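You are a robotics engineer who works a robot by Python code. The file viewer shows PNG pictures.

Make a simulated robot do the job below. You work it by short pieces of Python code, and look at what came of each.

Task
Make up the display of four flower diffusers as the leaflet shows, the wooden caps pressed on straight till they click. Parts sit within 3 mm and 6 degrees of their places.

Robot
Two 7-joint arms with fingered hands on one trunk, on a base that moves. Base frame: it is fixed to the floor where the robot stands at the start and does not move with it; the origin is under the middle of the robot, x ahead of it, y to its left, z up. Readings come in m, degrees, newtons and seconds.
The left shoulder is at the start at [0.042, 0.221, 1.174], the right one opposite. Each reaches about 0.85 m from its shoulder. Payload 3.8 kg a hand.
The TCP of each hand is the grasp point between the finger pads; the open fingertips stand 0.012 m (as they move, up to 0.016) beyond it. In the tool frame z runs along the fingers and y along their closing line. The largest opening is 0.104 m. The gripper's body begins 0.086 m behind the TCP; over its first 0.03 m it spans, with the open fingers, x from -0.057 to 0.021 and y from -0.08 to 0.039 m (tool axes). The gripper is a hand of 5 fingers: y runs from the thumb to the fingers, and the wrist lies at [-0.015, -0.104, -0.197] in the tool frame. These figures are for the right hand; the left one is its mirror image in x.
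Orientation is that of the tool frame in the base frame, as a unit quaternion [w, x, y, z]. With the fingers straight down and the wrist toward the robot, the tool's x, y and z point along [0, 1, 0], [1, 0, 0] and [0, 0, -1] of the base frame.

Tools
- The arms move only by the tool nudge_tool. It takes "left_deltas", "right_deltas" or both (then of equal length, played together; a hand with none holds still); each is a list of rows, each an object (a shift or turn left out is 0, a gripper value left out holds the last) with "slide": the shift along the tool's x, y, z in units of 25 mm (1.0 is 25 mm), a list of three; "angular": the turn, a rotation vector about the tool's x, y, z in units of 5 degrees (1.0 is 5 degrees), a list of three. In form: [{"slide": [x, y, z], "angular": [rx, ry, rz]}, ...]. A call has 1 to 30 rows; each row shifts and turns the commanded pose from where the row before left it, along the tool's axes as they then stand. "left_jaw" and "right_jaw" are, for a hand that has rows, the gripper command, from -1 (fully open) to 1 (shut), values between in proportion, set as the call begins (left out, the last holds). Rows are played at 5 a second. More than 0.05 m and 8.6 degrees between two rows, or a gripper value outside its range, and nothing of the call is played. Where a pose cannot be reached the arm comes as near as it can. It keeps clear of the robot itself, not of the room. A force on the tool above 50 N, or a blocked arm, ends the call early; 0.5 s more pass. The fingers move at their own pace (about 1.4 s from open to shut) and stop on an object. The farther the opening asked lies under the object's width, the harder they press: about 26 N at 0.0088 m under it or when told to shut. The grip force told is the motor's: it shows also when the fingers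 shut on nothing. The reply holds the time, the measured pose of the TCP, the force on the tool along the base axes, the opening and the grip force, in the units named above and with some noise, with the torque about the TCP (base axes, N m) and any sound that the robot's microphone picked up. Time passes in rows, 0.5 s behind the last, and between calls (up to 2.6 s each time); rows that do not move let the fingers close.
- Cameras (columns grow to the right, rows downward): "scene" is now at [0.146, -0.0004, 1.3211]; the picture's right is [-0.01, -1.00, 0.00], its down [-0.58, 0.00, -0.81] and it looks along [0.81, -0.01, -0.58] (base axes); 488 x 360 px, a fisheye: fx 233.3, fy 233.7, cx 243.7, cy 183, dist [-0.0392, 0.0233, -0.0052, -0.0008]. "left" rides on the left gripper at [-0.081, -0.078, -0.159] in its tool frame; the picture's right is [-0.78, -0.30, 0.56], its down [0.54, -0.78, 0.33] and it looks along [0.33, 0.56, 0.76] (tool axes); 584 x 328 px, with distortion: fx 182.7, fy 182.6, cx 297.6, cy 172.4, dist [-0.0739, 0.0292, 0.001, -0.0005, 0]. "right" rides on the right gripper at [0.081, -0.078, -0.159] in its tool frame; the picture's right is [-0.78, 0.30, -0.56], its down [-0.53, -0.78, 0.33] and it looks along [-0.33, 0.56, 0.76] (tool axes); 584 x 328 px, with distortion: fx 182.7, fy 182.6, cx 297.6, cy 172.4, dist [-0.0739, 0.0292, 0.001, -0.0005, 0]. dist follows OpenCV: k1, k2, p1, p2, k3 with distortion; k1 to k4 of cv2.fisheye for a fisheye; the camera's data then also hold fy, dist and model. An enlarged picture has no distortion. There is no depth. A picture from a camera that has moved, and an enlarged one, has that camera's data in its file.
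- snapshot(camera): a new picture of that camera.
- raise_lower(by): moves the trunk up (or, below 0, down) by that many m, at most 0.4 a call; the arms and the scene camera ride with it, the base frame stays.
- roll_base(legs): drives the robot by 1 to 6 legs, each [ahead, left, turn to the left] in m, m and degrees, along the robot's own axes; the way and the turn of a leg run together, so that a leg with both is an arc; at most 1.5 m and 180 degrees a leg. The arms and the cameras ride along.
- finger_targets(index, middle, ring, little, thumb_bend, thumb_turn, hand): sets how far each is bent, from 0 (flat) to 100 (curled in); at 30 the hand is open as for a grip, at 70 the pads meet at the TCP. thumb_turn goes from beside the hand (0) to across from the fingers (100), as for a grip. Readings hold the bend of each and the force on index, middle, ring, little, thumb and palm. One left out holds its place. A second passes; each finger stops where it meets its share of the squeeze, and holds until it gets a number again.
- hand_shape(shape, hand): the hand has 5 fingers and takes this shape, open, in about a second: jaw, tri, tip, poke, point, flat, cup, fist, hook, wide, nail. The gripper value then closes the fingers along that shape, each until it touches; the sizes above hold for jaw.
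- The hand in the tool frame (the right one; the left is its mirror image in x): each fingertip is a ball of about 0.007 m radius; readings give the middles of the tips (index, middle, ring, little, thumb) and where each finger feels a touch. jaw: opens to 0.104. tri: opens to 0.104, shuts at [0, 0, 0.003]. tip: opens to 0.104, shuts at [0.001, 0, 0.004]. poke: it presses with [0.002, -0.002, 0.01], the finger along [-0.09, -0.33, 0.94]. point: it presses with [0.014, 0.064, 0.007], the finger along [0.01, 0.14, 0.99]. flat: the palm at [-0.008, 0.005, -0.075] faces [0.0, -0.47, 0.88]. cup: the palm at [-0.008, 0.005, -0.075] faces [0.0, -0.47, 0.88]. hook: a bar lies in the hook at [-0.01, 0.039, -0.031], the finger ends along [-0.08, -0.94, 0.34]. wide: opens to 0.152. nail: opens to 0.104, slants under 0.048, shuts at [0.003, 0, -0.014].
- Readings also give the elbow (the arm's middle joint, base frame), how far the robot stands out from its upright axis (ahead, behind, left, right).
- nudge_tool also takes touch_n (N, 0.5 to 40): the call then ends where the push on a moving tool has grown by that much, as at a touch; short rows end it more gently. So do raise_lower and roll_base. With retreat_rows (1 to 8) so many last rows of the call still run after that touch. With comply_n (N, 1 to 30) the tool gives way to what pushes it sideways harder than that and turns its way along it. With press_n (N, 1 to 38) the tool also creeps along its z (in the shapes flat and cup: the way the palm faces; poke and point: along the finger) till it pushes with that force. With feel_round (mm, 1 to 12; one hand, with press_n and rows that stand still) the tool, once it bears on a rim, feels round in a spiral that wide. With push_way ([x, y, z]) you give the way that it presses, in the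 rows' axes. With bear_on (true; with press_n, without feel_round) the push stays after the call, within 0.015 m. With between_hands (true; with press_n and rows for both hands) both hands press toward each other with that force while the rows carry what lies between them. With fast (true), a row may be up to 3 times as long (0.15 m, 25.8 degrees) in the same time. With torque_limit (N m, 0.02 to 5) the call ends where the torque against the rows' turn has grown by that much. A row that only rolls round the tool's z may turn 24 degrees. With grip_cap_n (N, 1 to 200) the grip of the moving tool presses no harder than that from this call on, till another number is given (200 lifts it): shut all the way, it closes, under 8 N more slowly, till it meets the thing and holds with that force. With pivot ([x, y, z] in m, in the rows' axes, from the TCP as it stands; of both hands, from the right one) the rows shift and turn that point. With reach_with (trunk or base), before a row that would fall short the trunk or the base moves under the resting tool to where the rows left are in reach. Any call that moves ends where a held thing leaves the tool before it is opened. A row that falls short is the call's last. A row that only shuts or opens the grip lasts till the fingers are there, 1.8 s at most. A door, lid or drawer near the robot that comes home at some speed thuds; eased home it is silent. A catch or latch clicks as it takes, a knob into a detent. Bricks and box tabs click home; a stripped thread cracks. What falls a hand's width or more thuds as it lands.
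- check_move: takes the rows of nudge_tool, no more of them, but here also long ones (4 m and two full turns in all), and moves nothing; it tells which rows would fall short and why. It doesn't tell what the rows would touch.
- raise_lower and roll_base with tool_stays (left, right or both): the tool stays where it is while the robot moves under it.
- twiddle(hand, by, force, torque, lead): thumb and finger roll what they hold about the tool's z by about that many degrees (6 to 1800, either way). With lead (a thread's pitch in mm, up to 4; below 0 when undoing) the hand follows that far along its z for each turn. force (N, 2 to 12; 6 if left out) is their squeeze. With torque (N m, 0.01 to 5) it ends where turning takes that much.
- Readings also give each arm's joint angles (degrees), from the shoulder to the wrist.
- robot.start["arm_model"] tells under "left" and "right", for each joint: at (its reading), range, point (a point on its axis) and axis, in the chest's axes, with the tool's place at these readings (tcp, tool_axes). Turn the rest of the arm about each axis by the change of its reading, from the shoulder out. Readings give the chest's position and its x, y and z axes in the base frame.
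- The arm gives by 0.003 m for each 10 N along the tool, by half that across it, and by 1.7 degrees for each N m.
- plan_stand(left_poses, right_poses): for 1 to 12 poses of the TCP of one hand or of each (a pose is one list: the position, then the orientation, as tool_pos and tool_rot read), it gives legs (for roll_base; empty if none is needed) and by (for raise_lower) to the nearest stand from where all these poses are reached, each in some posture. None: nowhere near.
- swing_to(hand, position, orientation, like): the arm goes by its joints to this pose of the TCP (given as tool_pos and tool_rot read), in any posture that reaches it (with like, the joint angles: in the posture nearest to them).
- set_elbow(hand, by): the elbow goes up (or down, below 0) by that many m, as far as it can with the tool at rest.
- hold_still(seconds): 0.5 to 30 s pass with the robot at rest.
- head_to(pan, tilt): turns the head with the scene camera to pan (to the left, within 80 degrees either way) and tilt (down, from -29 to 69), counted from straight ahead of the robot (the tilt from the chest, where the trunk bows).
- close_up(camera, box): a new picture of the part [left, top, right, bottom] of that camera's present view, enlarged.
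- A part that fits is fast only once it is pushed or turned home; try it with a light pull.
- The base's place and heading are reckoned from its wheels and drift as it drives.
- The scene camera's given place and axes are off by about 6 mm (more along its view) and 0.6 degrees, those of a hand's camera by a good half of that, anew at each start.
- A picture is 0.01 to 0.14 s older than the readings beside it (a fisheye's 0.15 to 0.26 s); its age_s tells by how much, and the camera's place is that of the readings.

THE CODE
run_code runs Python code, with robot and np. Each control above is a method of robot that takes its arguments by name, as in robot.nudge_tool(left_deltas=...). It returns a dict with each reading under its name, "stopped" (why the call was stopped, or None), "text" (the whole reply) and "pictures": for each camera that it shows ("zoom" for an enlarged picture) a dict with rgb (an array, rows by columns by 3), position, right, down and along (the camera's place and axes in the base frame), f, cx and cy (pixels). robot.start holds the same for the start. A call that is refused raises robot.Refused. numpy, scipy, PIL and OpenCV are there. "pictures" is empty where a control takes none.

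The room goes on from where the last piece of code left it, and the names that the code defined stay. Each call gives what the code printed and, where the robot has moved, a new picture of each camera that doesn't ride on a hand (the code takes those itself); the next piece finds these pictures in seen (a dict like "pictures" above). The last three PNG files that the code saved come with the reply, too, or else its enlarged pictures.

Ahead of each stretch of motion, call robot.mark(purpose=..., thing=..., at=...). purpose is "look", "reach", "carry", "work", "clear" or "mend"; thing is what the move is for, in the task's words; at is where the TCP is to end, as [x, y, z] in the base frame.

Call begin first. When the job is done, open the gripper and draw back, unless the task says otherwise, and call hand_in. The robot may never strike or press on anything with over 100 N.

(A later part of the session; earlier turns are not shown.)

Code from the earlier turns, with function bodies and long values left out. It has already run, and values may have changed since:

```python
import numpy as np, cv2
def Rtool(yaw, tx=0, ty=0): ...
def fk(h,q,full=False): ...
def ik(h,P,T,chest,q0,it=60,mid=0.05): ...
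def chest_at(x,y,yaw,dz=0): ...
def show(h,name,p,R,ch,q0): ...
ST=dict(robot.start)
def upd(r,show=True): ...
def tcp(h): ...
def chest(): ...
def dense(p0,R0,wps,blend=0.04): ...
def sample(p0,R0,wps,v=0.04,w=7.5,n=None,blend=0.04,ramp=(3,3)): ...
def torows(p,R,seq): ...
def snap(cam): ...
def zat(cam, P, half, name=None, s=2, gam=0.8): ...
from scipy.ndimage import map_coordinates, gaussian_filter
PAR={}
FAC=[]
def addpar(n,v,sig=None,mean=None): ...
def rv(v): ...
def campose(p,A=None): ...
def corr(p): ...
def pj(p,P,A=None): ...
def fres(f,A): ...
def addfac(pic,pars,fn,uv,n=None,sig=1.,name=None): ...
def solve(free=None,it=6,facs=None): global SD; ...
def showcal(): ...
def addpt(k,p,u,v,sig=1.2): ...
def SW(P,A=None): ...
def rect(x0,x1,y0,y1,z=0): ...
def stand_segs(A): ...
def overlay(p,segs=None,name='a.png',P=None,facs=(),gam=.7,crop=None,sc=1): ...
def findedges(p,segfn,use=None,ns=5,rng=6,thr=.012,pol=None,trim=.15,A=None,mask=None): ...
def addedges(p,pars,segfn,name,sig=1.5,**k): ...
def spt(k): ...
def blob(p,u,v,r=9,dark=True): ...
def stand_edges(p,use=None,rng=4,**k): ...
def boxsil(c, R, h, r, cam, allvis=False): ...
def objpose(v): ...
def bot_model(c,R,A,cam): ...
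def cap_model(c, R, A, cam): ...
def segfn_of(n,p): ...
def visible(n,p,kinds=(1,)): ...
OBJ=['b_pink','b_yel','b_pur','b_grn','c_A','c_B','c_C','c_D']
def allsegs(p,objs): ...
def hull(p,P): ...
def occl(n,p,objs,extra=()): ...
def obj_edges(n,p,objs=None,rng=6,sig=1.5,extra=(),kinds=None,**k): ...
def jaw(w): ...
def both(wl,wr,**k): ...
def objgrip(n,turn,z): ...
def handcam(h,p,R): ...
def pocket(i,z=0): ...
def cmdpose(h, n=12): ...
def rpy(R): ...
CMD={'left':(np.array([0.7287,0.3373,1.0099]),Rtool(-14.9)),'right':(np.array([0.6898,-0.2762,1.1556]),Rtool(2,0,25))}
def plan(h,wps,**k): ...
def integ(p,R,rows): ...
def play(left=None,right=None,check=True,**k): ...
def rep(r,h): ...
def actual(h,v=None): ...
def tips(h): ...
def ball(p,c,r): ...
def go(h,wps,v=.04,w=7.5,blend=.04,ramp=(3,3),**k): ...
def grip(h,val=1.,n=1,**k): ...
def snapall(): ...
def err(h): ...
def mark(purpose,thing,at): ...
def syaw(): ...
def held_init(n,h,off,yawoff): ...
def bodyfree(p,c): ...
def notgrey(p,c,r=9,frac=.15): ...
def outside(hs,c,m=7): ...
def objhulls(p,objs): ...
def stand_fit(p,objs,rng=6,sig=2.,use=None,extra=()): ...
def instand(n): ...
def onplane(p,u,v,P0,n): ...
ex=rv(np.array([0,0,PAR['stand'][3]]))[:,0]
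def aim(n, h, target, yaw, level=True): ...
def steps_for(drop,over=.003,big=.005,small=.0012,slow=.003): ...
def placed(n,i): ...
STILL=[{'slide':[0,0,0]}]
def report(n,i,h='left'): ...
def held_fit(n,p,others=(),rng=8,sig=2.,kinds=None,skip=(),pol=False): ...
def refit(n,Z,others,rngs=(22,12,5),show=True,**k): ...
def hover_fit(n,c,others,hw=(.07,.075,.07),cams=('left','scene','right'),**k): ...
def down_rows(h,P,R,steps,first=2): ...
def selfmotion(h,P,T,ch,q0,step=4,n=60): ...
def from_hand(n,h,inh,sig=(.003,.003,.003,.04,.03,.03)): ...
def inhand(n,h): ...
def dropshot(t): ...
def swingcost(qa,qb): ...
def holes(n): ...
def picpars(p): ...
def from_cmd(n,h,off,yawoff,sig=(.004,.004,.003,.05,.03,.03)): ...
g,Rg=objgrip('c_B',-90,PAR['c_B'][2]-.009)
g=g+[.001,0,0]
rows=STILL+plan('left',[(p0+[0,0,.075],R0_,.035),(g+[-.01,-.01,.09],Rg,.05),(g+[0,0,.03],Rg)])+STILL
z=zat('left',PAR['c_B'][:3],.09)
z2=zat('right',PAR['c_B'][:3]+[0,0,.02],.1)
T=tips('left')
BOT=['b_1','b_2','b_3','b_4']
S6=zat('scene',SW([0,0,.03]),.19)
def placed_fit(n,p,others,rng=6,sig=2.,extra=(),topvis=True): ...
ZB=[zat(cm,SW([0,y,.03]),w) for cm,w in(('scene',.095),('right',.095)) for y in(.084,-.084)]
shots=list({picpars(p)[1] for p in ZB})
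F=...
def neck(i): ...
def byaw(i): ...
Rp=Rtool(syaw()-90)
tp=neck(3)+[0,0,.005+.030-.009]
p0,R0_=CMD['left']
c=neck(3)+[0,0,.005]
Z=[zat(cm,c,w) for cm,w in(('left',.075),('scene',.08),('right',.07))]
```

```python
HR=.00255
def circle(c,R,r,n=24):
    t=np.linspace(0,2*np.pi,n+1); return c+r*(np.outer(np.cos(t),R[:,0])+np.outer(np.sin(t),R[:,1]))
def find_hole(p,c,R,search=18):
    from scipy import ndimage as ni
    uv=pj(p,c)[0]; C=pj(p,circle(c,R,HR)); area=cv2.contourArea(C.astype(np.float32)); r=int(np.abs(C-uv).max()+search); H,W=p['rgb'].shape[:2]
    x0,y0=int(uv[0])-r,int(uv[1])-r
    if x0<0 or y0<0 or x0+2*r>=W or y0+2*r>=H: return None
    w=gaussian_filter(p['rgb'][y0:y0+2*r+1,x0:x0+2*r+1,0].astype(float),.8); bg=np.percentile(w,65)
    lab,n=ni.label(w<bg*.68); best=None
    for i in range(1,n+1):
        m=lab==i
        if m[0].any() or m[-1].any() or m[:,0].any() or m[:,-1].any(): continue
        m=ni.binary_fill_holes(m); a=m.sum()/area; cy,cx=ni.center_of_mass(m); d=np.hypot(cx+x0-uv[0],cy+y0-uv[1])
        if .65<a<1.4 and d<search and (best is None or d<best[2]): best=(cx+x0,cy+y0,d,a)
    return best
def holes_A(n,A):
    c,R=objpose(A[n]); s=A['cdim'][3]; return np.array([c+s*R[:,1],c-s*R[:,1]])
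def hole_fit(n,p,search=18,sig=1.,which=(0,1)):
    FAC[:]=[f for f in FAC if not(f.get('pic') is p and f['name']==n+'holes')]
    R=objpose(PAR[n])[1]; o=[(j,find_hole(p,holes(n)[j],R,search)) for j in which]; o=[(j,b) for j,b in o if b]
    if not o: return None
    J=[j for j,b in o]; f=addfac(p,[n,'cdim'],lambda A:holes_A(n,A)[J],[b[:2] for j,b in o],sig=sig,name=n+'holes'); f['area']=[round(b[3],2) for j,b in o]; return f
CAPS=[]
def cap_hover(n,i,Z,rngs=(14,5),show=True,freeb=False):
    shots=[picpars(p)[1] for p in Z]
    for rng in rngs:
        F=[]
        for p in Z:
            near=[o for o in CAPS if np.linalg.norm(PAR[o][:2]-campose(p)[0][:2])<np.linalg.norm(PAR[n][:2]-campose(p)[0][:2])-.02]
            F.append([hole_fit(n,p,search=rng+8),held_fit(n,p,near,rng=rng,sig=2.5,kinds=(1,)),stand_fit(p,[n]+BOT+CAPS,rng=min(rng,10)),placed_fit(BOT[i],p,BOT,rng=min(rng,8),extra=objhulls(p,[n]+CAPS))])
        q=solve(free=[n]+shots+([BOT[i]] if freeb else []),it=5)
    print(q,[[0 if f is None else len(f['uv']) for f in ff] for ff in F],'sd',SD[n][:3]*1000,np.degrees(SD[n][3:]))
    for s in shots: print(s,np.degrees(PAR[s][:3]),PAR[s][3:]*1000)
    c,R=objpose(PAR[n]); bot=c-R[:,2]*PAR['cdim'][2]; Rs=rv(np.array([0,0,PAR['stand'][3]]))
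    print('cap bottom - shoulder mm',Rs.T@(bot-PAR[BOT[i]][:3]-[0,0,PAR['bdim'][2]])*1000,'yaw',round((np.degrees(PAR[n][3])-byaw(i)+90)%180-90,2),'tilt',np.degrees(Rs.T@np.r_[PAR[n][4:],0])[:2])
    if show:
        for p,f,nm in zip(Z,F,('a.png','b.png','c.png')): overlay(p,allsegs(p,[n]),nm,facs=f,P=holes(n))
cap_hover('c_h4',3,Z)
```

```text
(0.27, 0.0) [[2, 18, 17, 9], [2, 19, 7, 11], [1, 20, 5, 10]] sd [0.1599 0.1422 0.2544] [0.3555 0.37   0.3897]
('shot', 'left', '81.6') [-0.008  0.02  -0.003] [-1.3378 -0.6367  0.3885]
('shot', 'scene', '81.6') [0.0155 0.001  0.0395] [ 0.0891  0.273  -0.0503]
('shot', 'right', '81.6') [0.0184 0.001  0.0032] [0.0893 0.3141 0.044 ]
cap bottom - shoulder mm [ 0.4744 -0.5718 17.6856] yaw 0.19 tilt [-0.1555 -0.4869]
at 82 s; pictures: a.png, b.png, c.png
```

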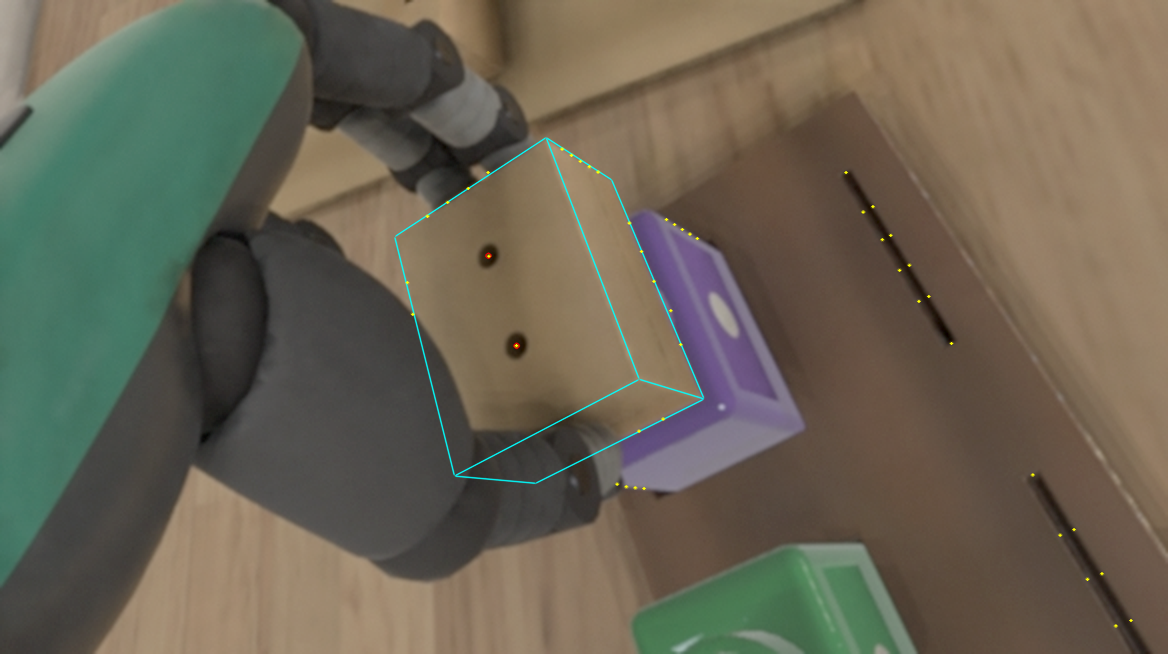

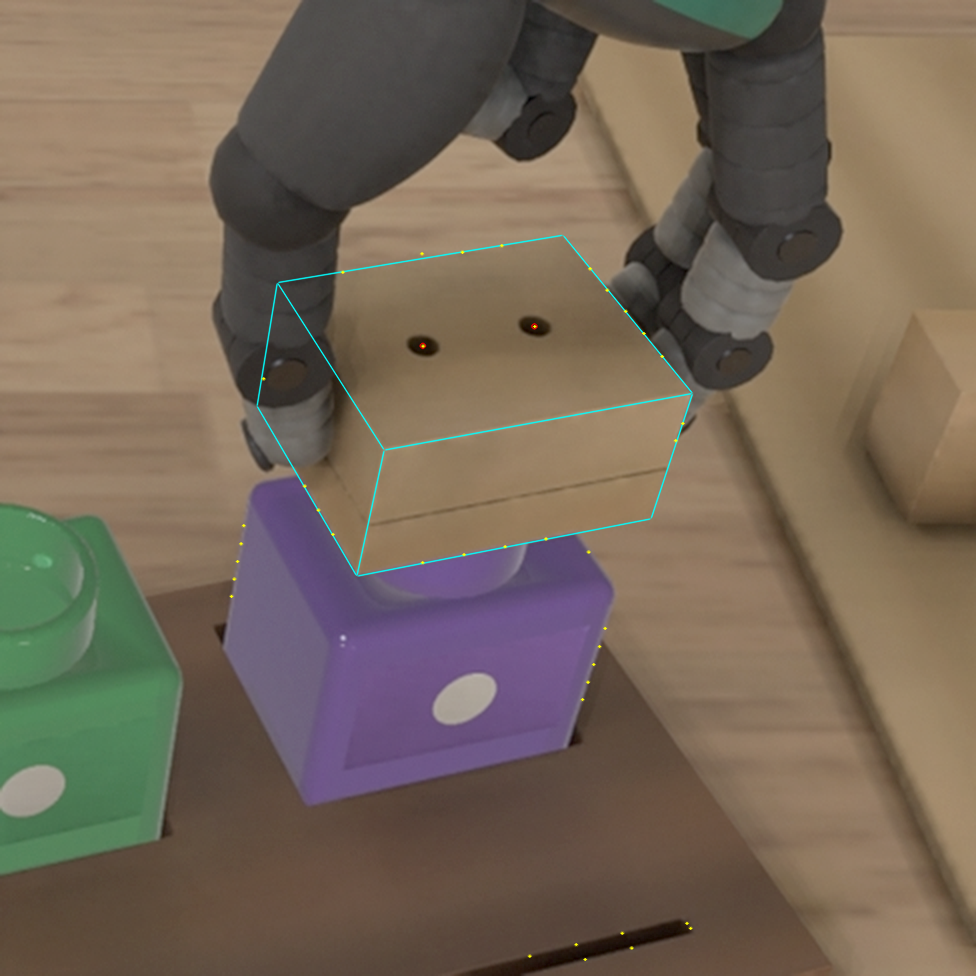

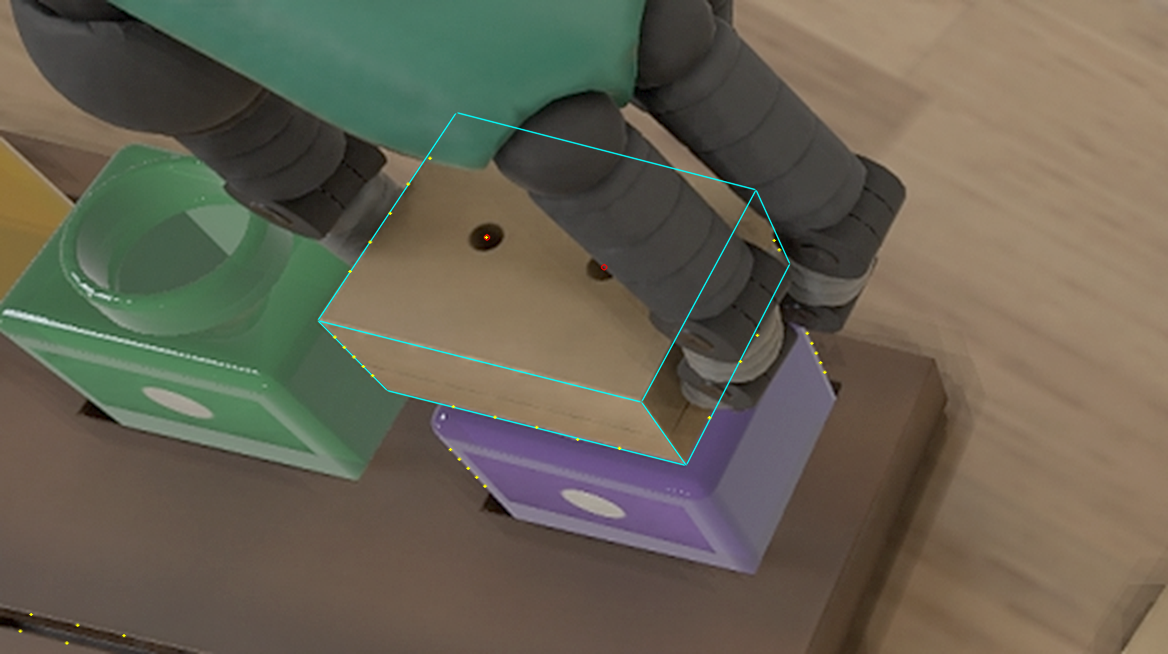

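```python
def captop(i): return PAR[BOT[i]][:3]+[0,0,PAR['bdim'][2]+PAR['cdim'][2]]
P,R=aim('c_h4','left',captop(3),byaw(3)); drop=CMD['left'][0][2]-P[2]; print(P,rpy(R),drop)
mark('carry','wooden cap',P)
r=play(left=down_rows('left',P,R,[.002]+[.0025]*5+[.0012]*5,first=1),touch_n=5); print(r['text'][-400:])
print('left to go',CMD['left'][0][2]-P[2])
```

```text
[ 0.7023 -0.0901  0.9965] [ -0.49   0.16 -81.5 ] 0.01768084472609832
t 84.2 stopped: stopped in row 10 (left hand): the force on the tool changed by as much as was asked; the commanded pose now lies on the row's line, as far along as the tool got | left [ 0.7017 -0.0901  0.9975] [ -0.45   0.15 -81.74] F [0.4, 1.2, -0.2] T [0.0, 0.01, -0.03] w 0.0446 g 25.6 ff [12.5, 12.6, 0.0, 0.0, 26.0, 0.0] q [105  21 -86  95  97 -59  -2] elbow [0.62 0.33 1.16] chest z 1.1368
   left_touch : [[-0.0088, 0.0282, 0.0038], [0.0086, 0.0285, 0.0037], None, None, [0.0004, -0.028, 0.0027]]
   heard : snap
   stopped in row 10 (left hand) : the force on the tool changed by as much as was asked; the commanded pose now lies on the row's line, as far along as the tool got
   cmd [ 0.7021 -0.0902  0.9978] [ -0.51   0.11 -81.57]
 [0.25, 0.0687, -6.4]
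stands out: [0.551, 0.391, 0.361, 0.572]
chest position: [0.2699, 0.0678, 1.1368]
chest axes: [[0.9816, -0.1035, -0.1606], [0.1049, 0.9945, -0.0001], [0.1597, -0.0168, 0.987]]
head pan, tilt: [-0.3, 29.0]
heard: snap
stopped in row 10 (left hand): the force on the tool changed by as much as was asked; the commanded pose now lies on the row's line, as far along as the tool got
left to go 0.0013248887401342557
at 84 s; pictures: scene
```

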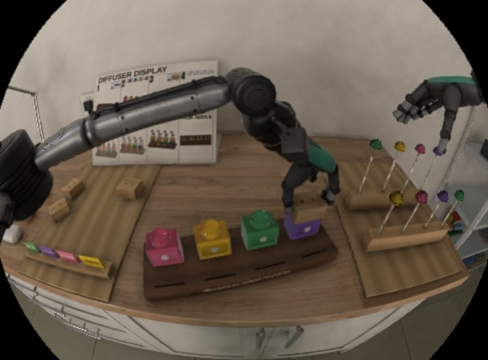

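```python
mark('work','wooden cap',P)
z0=CMD['left'][0].copy()
r=play(left=STILL*4,press_n=15,check=False); print(r['text'][-300:]); print('moved',(CMD['left'][0]-z0)*1000)
snapall()
def newcap(n,i): addpar(n,list(captop(i))+[PAR[BOT[i]][3],0,0],[.002,.002,.003,.05,.03,.03])
newcap('c_4',3)
Z=[zat(cm,neck(3),w) for cm,w in(('left',.075),('scene',.08),('right',.07))]
cap_hover('c_4',3,Z)
```

```text
t 85.3 stopped: None | left [ 0.702  -0.0901  0.9965] [ -0.25  -0.33 -81.62] F [2.2, 1.3, 15.1] T [0.13, -0.03, 0.03] w 0.0443 g 25.6 ff [13.2, 12.9, 0.0, 0.0, 27.3, 0.1] q [104  21 -86  95  96 -59  -2] elbow [0.62 0.33 1.16] chest z 1.1363
   left_mean force : [2.53, 0.84, 10.22]
   left_touch : [[-0.009, 0.0282, 0.0044], [0.0087, 0.0279, 0.0042], None, None, [0.001, -0.0276, 0.0031]]
   right_mean force : [-0.01, -0.17, 0.23]
   cmd [ 0.7019 -0.0907  0.9885] [ -0.5    0.12 -81.57]
 -160.0]
trunk travel left (down, up): [-0.209, 0.247]
robot x, y, heading: [0.25, 0.0687, -6.4]
stands out: [0.55, 0.391, 0.362, 0.571]
chest position: [0.2676, 0.068, 1.1363]
chest axes: [[0.9817, -0.1036, -0.1595], [0.1048, 0.9945, -0.0005], [0.1587, -0.0163, 0.9872]]
head pan, tilt: [-0.3, 29.0]
moved [-0.17   -0.459  -9.3007]
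(0.23, 0.0) [[2, 17, 17, 8], [2, 21, 10, 10], [1, 17, 5, 9]] sd [0.1759 0.1552 0.2707] [0.3636 0.385  0.3941]
('shot', 'left', '85.3') [0.0044 0.007  0.0585] [-0.0188  0.451  -0.1739]
('shot', 'scene', '85.3') [0.0067 0.0021 0.0338] [ 0.0252  0.1657 -0.0011]
('shot', 'right', '85.3') [-0.039  -0.0028  0.0125] [ 0.3451 -0.6679 -0.2586]
cap bottom - shoulder mm [-0.2519  0.0183 -0.3962] yaw -0.7 tilt [-0.1653  0.0256]
at 85 s; pictures: scene, a.png, b.png, c.png
```

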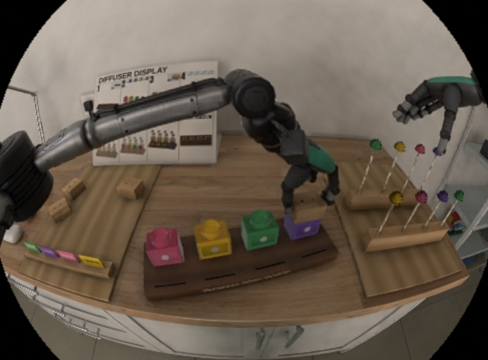

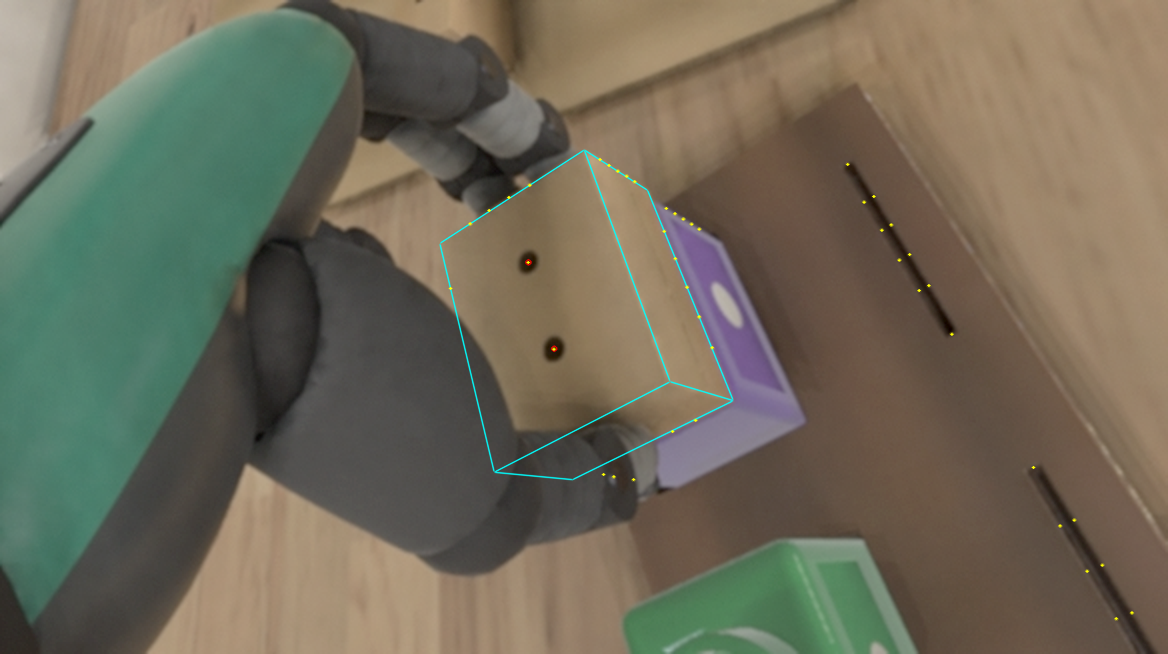

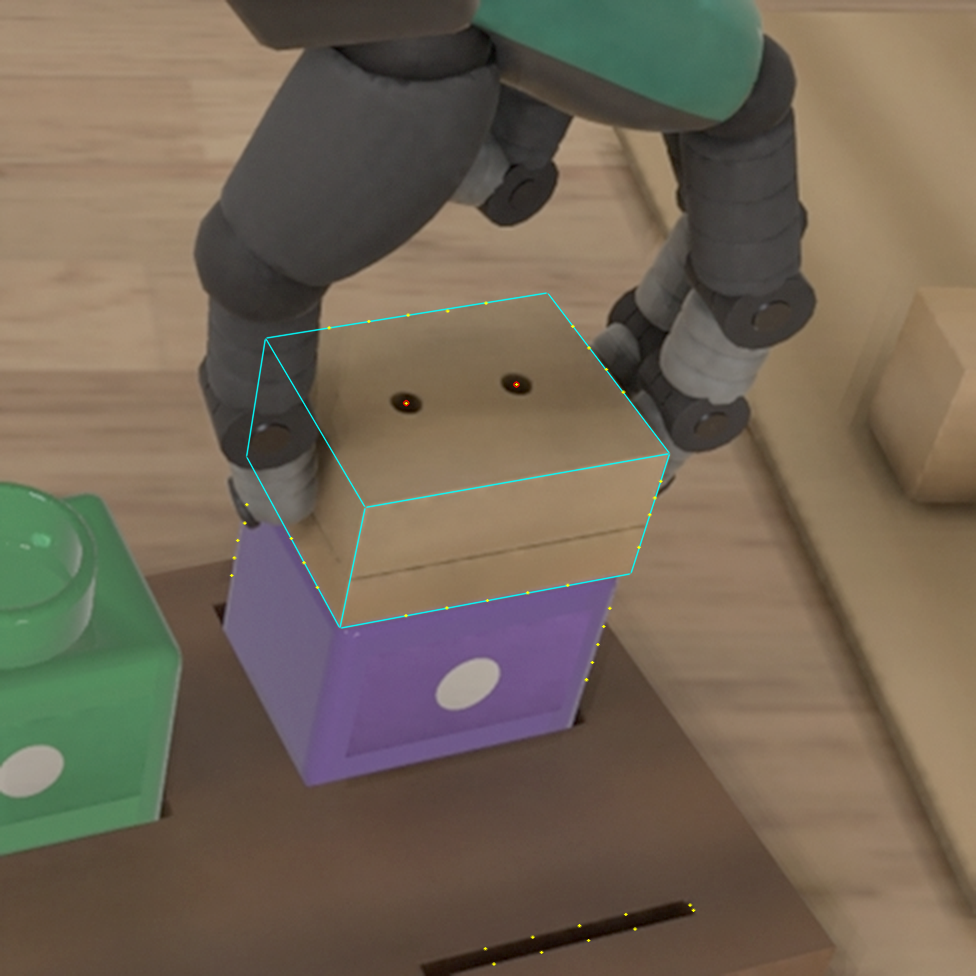

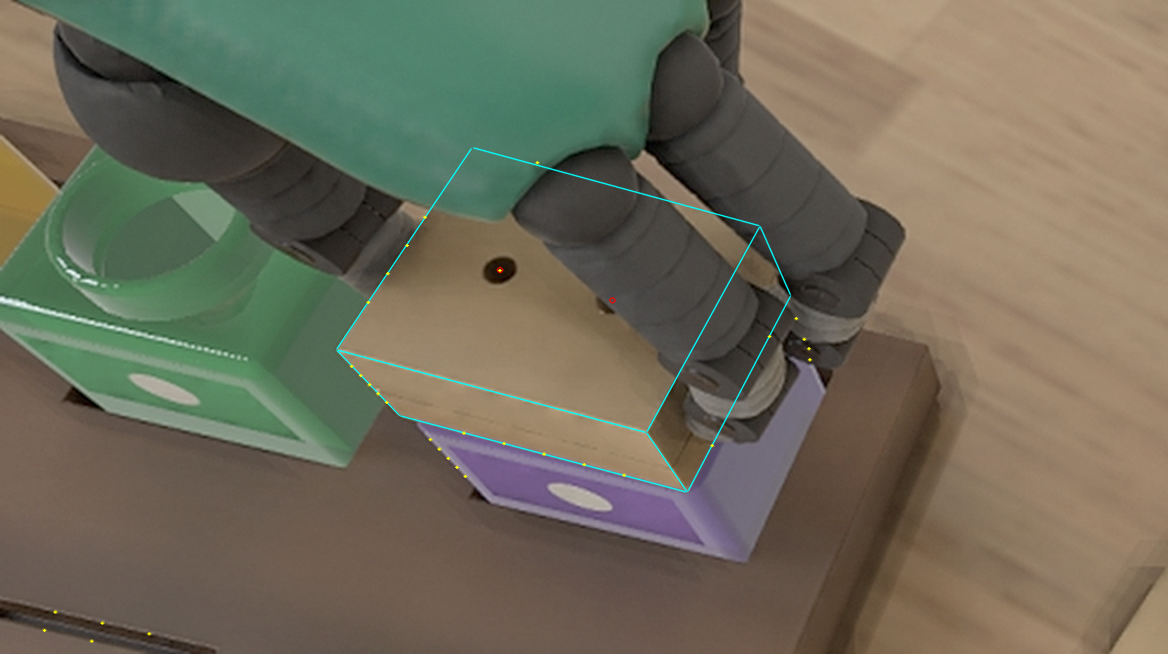

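```python
CAPS.append('c_4')
p0,R0_=CMD['left']
mark('work','wooden cap',[p0[0],p0[1],z0[2]+.0012])
r=play(left=plan('left',[(np.array([z0[0],z0[1],z0[2]+.0012]),R0_)],v=.005,ramp=(1,1))+STILL*4)
snapall()
newcap('c_t',3); addpar('b_t',PAR['b_4'],[.001,.001,.003,.02,1e-5,1e-5])
z=zat('scene',neck(3),.08); hole_fit('c_t',z); addpt_=blob(z,*pj(z,PAR['b_4'][:3]+rv(np.array([0,0,PAR['b_4'][3]]))@[-.0217,0,.0352])[0],45,False); zo=Z[1]
print('dot now',onplane(z,*addpt_,SW([-.0215,0,0]),ex),'dot before',onplane(zo,*blob(zo,467,683,45,False),SW([-.0215,0,0]),ex))
overlay(z,allsegs(z,['c_4','b_4']),'a.png',P=holes('c_4'));
```

```text
t 86.8 stopped: None | left [ 0.703  -0.0903  0.998 ] [ -0.56   0.16 -81.85] F [0.1, -0.1, -2.0] T [0.0, -0.03, -0.02] w 0.0445 g 26.1 ff [13.5, 12.4, 0.0, 0.0, 25.7, 0.0] q [104  21 -85  95  97 -59  -2] elbow [0.62 0.33 1.16] chest z 1.1363
   left_mean force : [0.81, -0.52, -0.81]
   left_touch : [[-0.0081, 0.0277, 0.0039], [0.0088, 0.0279, 0.0037], None, None, [0.0009, -0.0278, 0.0036]]
   right_mean force : [-0.04, 0.07, -0.5]
   cmd [ 0.7021 -0.0902  0.999 ] [ -0.5    0.12 -81.57]
dot now [ 0.6814 -0.0944  0.9521] dot before [ 0.6814 -0.0944  0.9523]
at 87 s; pictures: scene, a.png
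```

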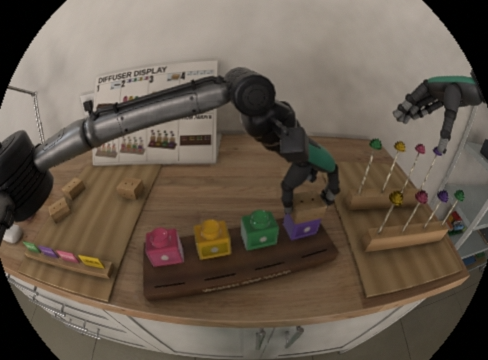

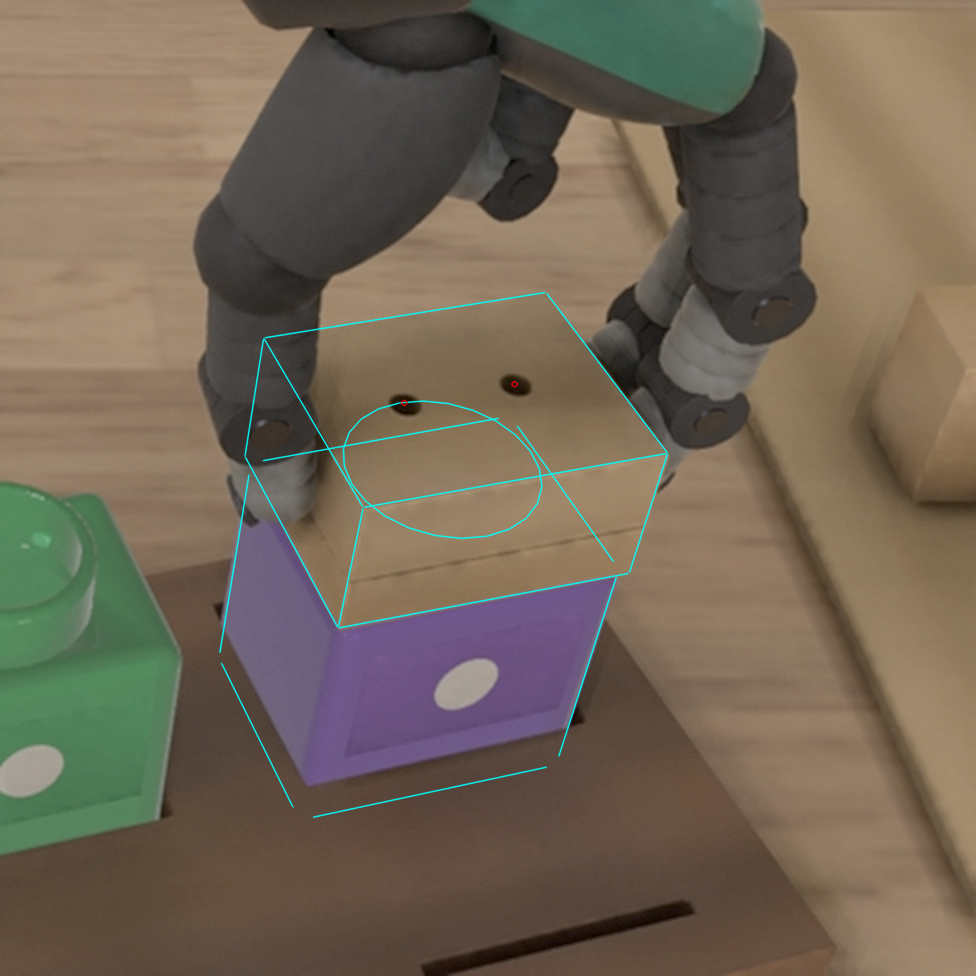

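```python
p0,R0_=CMD['left']
r=play(left=torows(p0,R0_,[(p0+[0,0,.0016],R0_)])+STILL*4,check=False)
snapall(); z=zat('scene',neck(3),.08)
print('dot now',onplane(z,*blob(z,466,683,45,False),SW([-.0215,0,0]),ex), 'holes',[onplane(z,*find_hole(z,h,np.eye(3))[:2],h,ex)-h for h in holes('c_4')])
overlay(z,allsegs(z,['c_4']),'a.png',P=holes('c_4'));
```

```text
t 87.9 stopped: None | left [ 0.7023 -0.0897  0.9998] [ -0.57   0.04 -81.85] F [0.8, -0.7, -1.4] T [-0.09, -0.05, 0.01] w 0.0445 g 25.6 ff [13.6, 12.5, 0.0, 0.1, 25.4, 0.0] q [104  21 -85  95  97 -60  -2] elbow [0.62 0.33 1.16] chest z 1.1364
   left_mean force : [0.53, -0.64, -1.9]
   left_touch : [[-0.0087, 0.0281, 0.004], [0.0101, 0.0282, 0.004], None, None, [-0.0002, -0.0277, 0.0027]]
   right_mean force : [0.35, 0.35, 0.04]
   cmd [ 0.7021 -0.0902  1.0006] [ -0.5    0.12 -81.57]
dot now [ 0.6814 -0.0943  0.9543] holes [array([-0.    ,  0.0002,  0.0017]), array([-0.    ,  0.0002,  0.0019])]
at 88 s; pictures: scene, a.png
```

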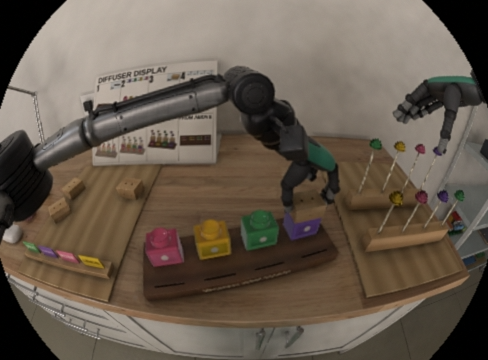

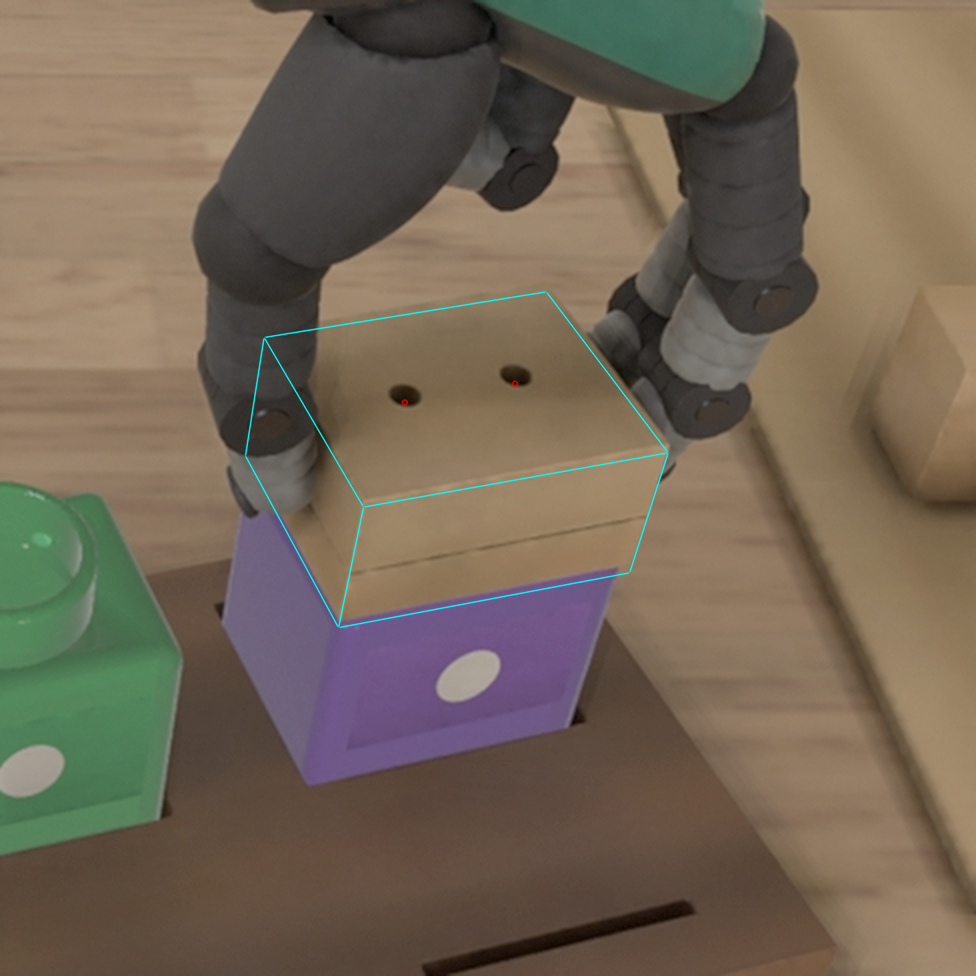

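```python
FAC[:]=[f for f in FAC if 'c_t' not in f['pars']]; dropshot(85.3)
p0,R0_=CMD['left']
play(left=torows(p0,R0_,[(p0-[0,0,.0024],R0_)]),check=False)
def fetch_cap(k,turn,i,place_turn,opening):
    global g,Rg,tp,Rp
    g,Rg=objgrip('c_'+k,turn,PAR['c_'+k][2]-.008); g=g+[.0006,0,0]
    p0,R0_=CMD['left']
    mark('clear','wooden cap',p0+[0,0,.05]); mark('reach','wooden cap',g)
    play(left=STILL+plan('left',[(p0+[0,0,.06],R0_,.03),(g+[0,0,.09],Rg,.05),(g,Rg)]),left_jaw=jaw(opening))
    snapall(); z=zat('left',PAR['c_'+k][:3],.07); overlay(z,allsegs(z,['c_'+k]),'d.png',P=holes('c_'+k))
    hb=[find_hole(z,h,np.eye(3),25) for h in holes('c_'+k)]; print('holes seen',hb); assert any(hb) and abs(ST['left_contact_force'][2])<3
    Rp=Rtool(byaw(i)+place_turn); tp=neck(i)+[0,0,.005+.030-.009]
    rows=plan('left',[(g+[0,0,.11],Rg,.06),(tp+[0,0,.045],Rp,.03),(tp,Rp)])+STILL*2
    c=robot.check_move(left_deltas=rows); assert 'every row' in c['text'],c['text']
    grip('left',1.)
    assert ST['left_width']>.028
    OBJ.remove('c_'+k)
    mark('carry','wooden cap',tp-[0,0,.017])
    play(left=rows,check=False)
    snapall(); n='c_h%d'%(i+1)
    from_cmd(n,'left',[0,0,-.009],-place_turn)
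    Z=[zat(cm,neck(i)+[0,0,.005],w) for cm,w in(('left',.075),('scene',.08),('right',.075))]
    cap_hover(n,i,Z,rngs=(16,8,4)); return Z
Z=fetch_cap('C',-90,1,-90,.070)
```

```text
t 88.6 stopped: None | left [ 0.7022 -0.0892  0.9973] [ -0.57   0.04 -81.74] F [0.7, 0.0, -0.1] T [0.05, 0.03, -0.04] w 0.0445 g 25.9 ff [13.5, 12.4, 0.1, 0.0, 25.7, 0.0] q [104  21 -85  95  97 -59  -2] elbow [0.62 0.33 1.16] chest z 1.1364
   left_touch : [[-0.0098, 0.0274, 0.0044], [0.0077, 0.0283, 0.0042], None, None, [-0.0002, -0.0284, 0.0035]]
   cmd [ 0.7021 -0.0902  0.9982] [ -0.5    0.12 -81.57]
t 94.2 stopped: None | left [0.8838 0.4847 0.9348] [  0.1   -0.06 -26.66] F [-0.7, -0.2, -0.1] T [0.01, -0.01, 0.0] w 0.0716 g 0.1 ff [0.1, 0.0, 0.0, 0.0, 0.1, 0.0] q [ 95  74 -83  73 103 -58 -26] elbow [0.47 0.54 1.12] chest z 1.1359
   cmd [0.8833 0.4836 0.9359] [  0.    0.  -26.6]
holes seen [(np.float64(597.8783454987835), np.float64(368.77372262773724), np.float64(2.4780712768050046), np.float64(1.063069040107701)), (np.float64(570.1050955414013), np.float64(283.68152866242036), np.float64(2.328020606980379), np.float64(0.9798902401491129))]
t 95.5 stopped: None | left [0.884  0.4846 0.9353] [  0.1   -0.06 -26.66] F [0.2, 0.2, -0.6] T [0.02, 0.0, 0.0] w 0.0489 g 26.5 ff [8.5, 8.7, 0.0, 0.1, 17.2, 0.1] q [ 95  74 -83  73 103 -58 -26] elbow [0.47 0.54 1.12] chest z 1.1359
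   left_mean force : [0.27, -0.15, -0.22]
   left_touch : [[-0.0089, 0.0267, 0.0038], [0.0096, 0.0266, 0.0043], None, None, [-0.0011, -0.0291, 0.0025]]
   right_mean force : [0.13, 0.0, 0.1]
   cmd [0.8833 0.4836 0.9359] [  0.    0.  -26.6]
t 99.5 stopped: None | left [0.677  0.0742 1.012 ] [  0.11  -0.01 -80.6 ] F [1.0, 0.4, 0.6] T [0.01, 0.03, 0.0] w 0.0441 g 26.2 ff [13.0, 13.2, 0.0, 0.0, 26.0, 0.0] q [104  54 -82 119 104 -63  -9] elbow [0.55 0.48 1.15] chest z 1.136
   left_mean force : [0.0, 0.29, -0.44]
   left_touch : [[-0.0088, 0.0267, 0.0034], [0.0087, 0.0271, 0.0041], None, None, [0.0005, -0.0291, 0.0039]]
   right_mean force : [-0.45, 0.33, -0.04]
   cmd [0.6764 0.0751 1.0137] [  0.     0.   -80.71]
(0.19, 0.0) [[2, 16, 22, 9], [2, 30, 11, 12], [0, 17, 0, 10]] sd [0.1827 0.1194 0.273 ] [0.3001 0.395  0.4426]
('shot', 'left', '99.5') [ 0.0089 -0.0146  0.0209] [ 0.6852  0.4104 -0.0324]
('shot', 'scene', '99.5') [-0.0015 -0.0041  0.001 ] [ 0.0357  0.0223 -0.0342]
('shot', 'right', '99.5') [-0.0071  0.0333  0.0167] [-0.7273  0.1556 -0.514 ]
cap bottom - shoulder mm [-0.1879  0.6427 15.7965] yaw -0.04 tilt [ 0.1262 -0.2399]
at 100 s; pictures: scene, a.png, b.png, c.png
```

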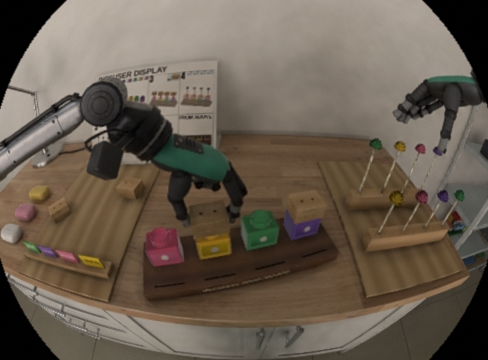

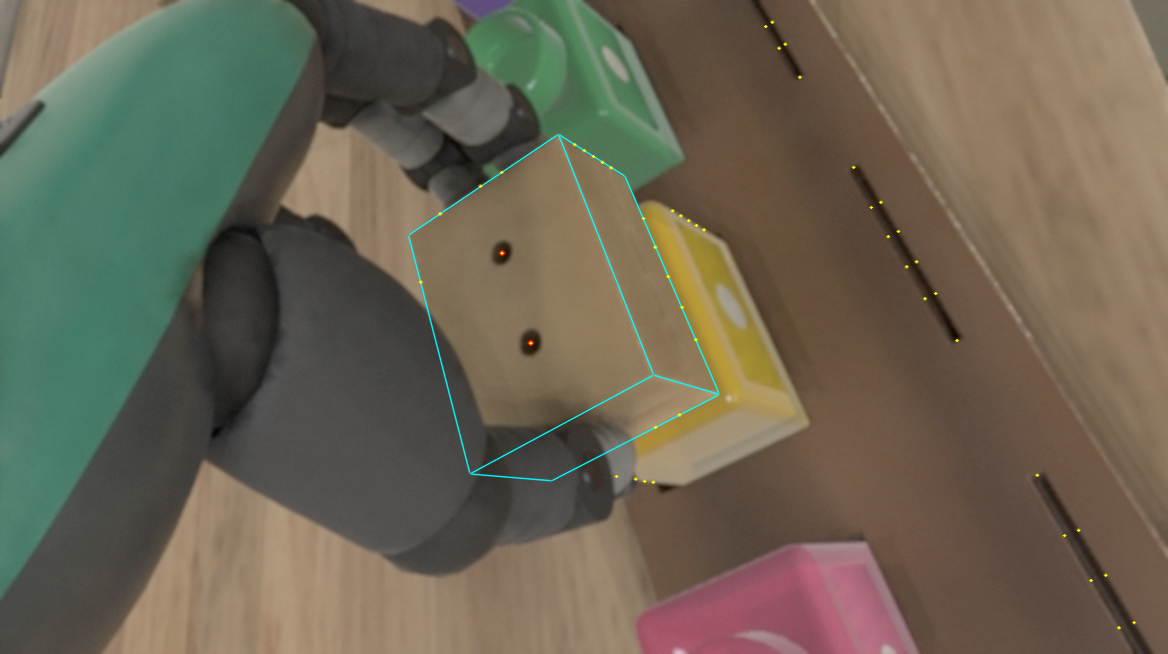

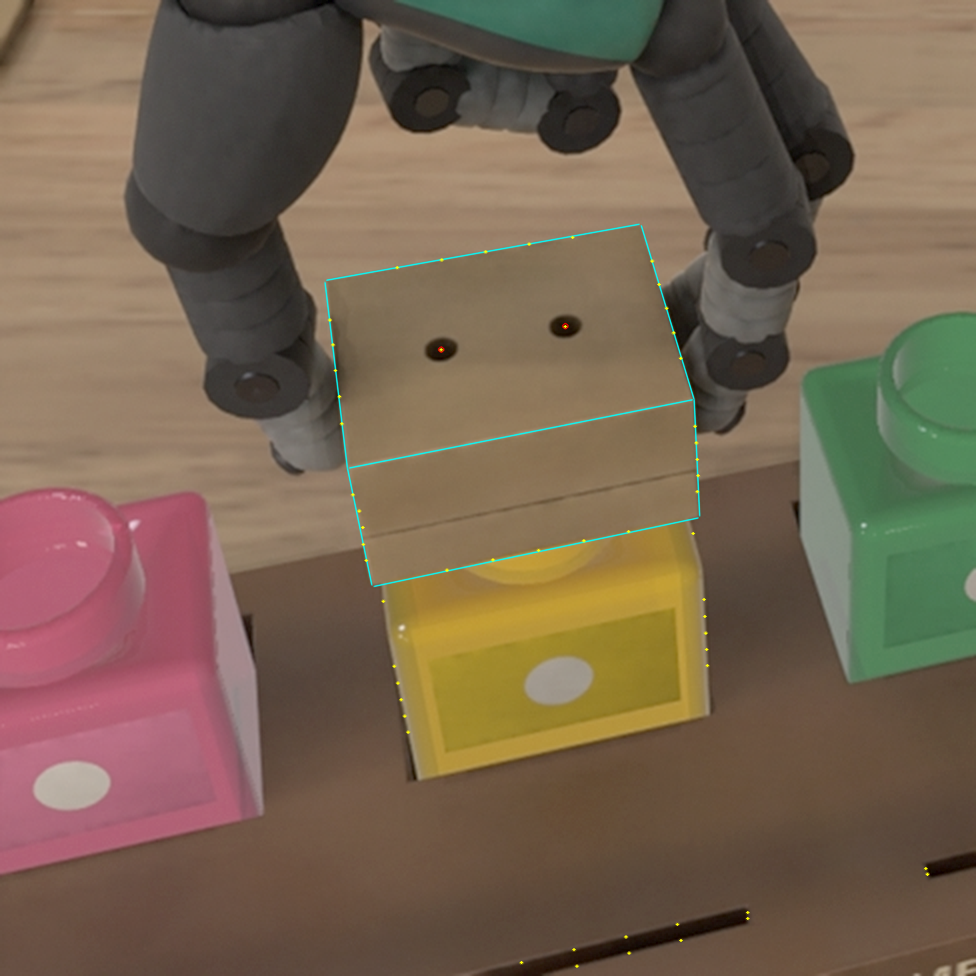

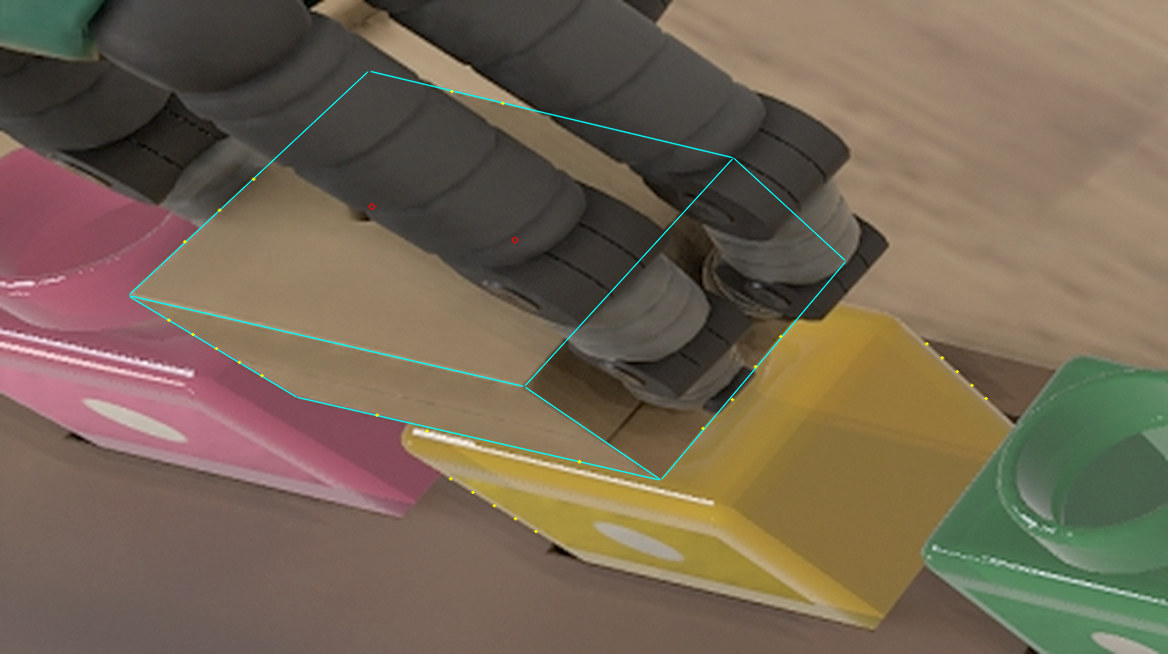

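```python
def press_cap(i):
    n='c_h%d'%(i+1)
    P,R=aim(n,'left',captop(i),byaw(i)); drop=CMD['left'][0][2]-P[2]; print(P,rpy(R),drop)
    mark('work','wooden cap',P)
    k=int(np.ceil((drop-.003)/.003))
    r=play(left=down_rows('left',P,R,[.0015]+[(drop-.003)/k]*k+[.0017]*7,first=1),touch_n=12)
    print('heard',r.get('heard'),'left to go',CMD['left'][0][2]-P[2])
    snapall(); m='c_%d'%(i+1); newcap(m,i)
    Z=[zat(cm,neck(i),w) for cm,w in(('left',.075),('scene',.08),('right',.075))]
    cap_hover(m,i,Z,rngs=(10,4)); CAPS.append(m); return r
r=press_cap(1)
```

```text
[0.6768 0.0746 0.9979] [ -0.24  -0.12 -80.68] 0.01579613428746174
t 102.5 stopped: stopped in row 12 (left hand): the force on the tool changed by as much as was asked; the commanded pose now lies on the row's line, as far along as the tool got | left [0.6775 0.0747 0.9976] [ -0.02  -0.23 -80.24] F [0.5, 0.6, 2.3] T [-0.03, 0.02, 0.03] w 0.0441 g 26.1 ff [13.1, 13.3, 0.0, 0.1, 26.4, 0.0] q [102  54 -82 120 103 -61  -9] elbow [0.55 0.48 1.14] chest z 1.1359
   left_touch : [[-0.0085, 0.0267, 0.0042], [0.0086, 0.0263, 0.0042], None, None, [0.0014, -0.0287, 0.0028]]
   heard : snap
   stopped in row 12 (left hand) : the force on the tool changed by as much as was asked; the commanded pose now lies on the row's line, as far along as the tool got
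   cmd [0.6764 0.0751 0.9964] [ -0.21  -0.09 -80.71]
heard snap left to go -0.0015291203490933603
(0.22, 0.0) [[2, 17, 22, 8], [2, 30, 13, 10], [0, 12, 0, 10]] sd [0.1913 0.1253 0.2752] [0.3098 0.4431 0.4652]
('shot', 'left', '102.5') [ 0.0107 -0.0173 -0.0133] [ 0.419  -0.3176  0.283 ]
('shot', 'scene', '102.5') [-0.0225 -0.0133 -0.0416] [ 0.1583 -0.2147 -0.1048]
('shot', 'right', '102.5') [0.0214 0.0159 0.0224] [-0.3021  0.3125  0.3024]
cap bottom - shoulder mm [0.16   0.4987 0.7807] yaw -0.68 tilt [-0.1337  0.1175]
at 102 s; pictures: scene, a.png, b.png, c.png
```

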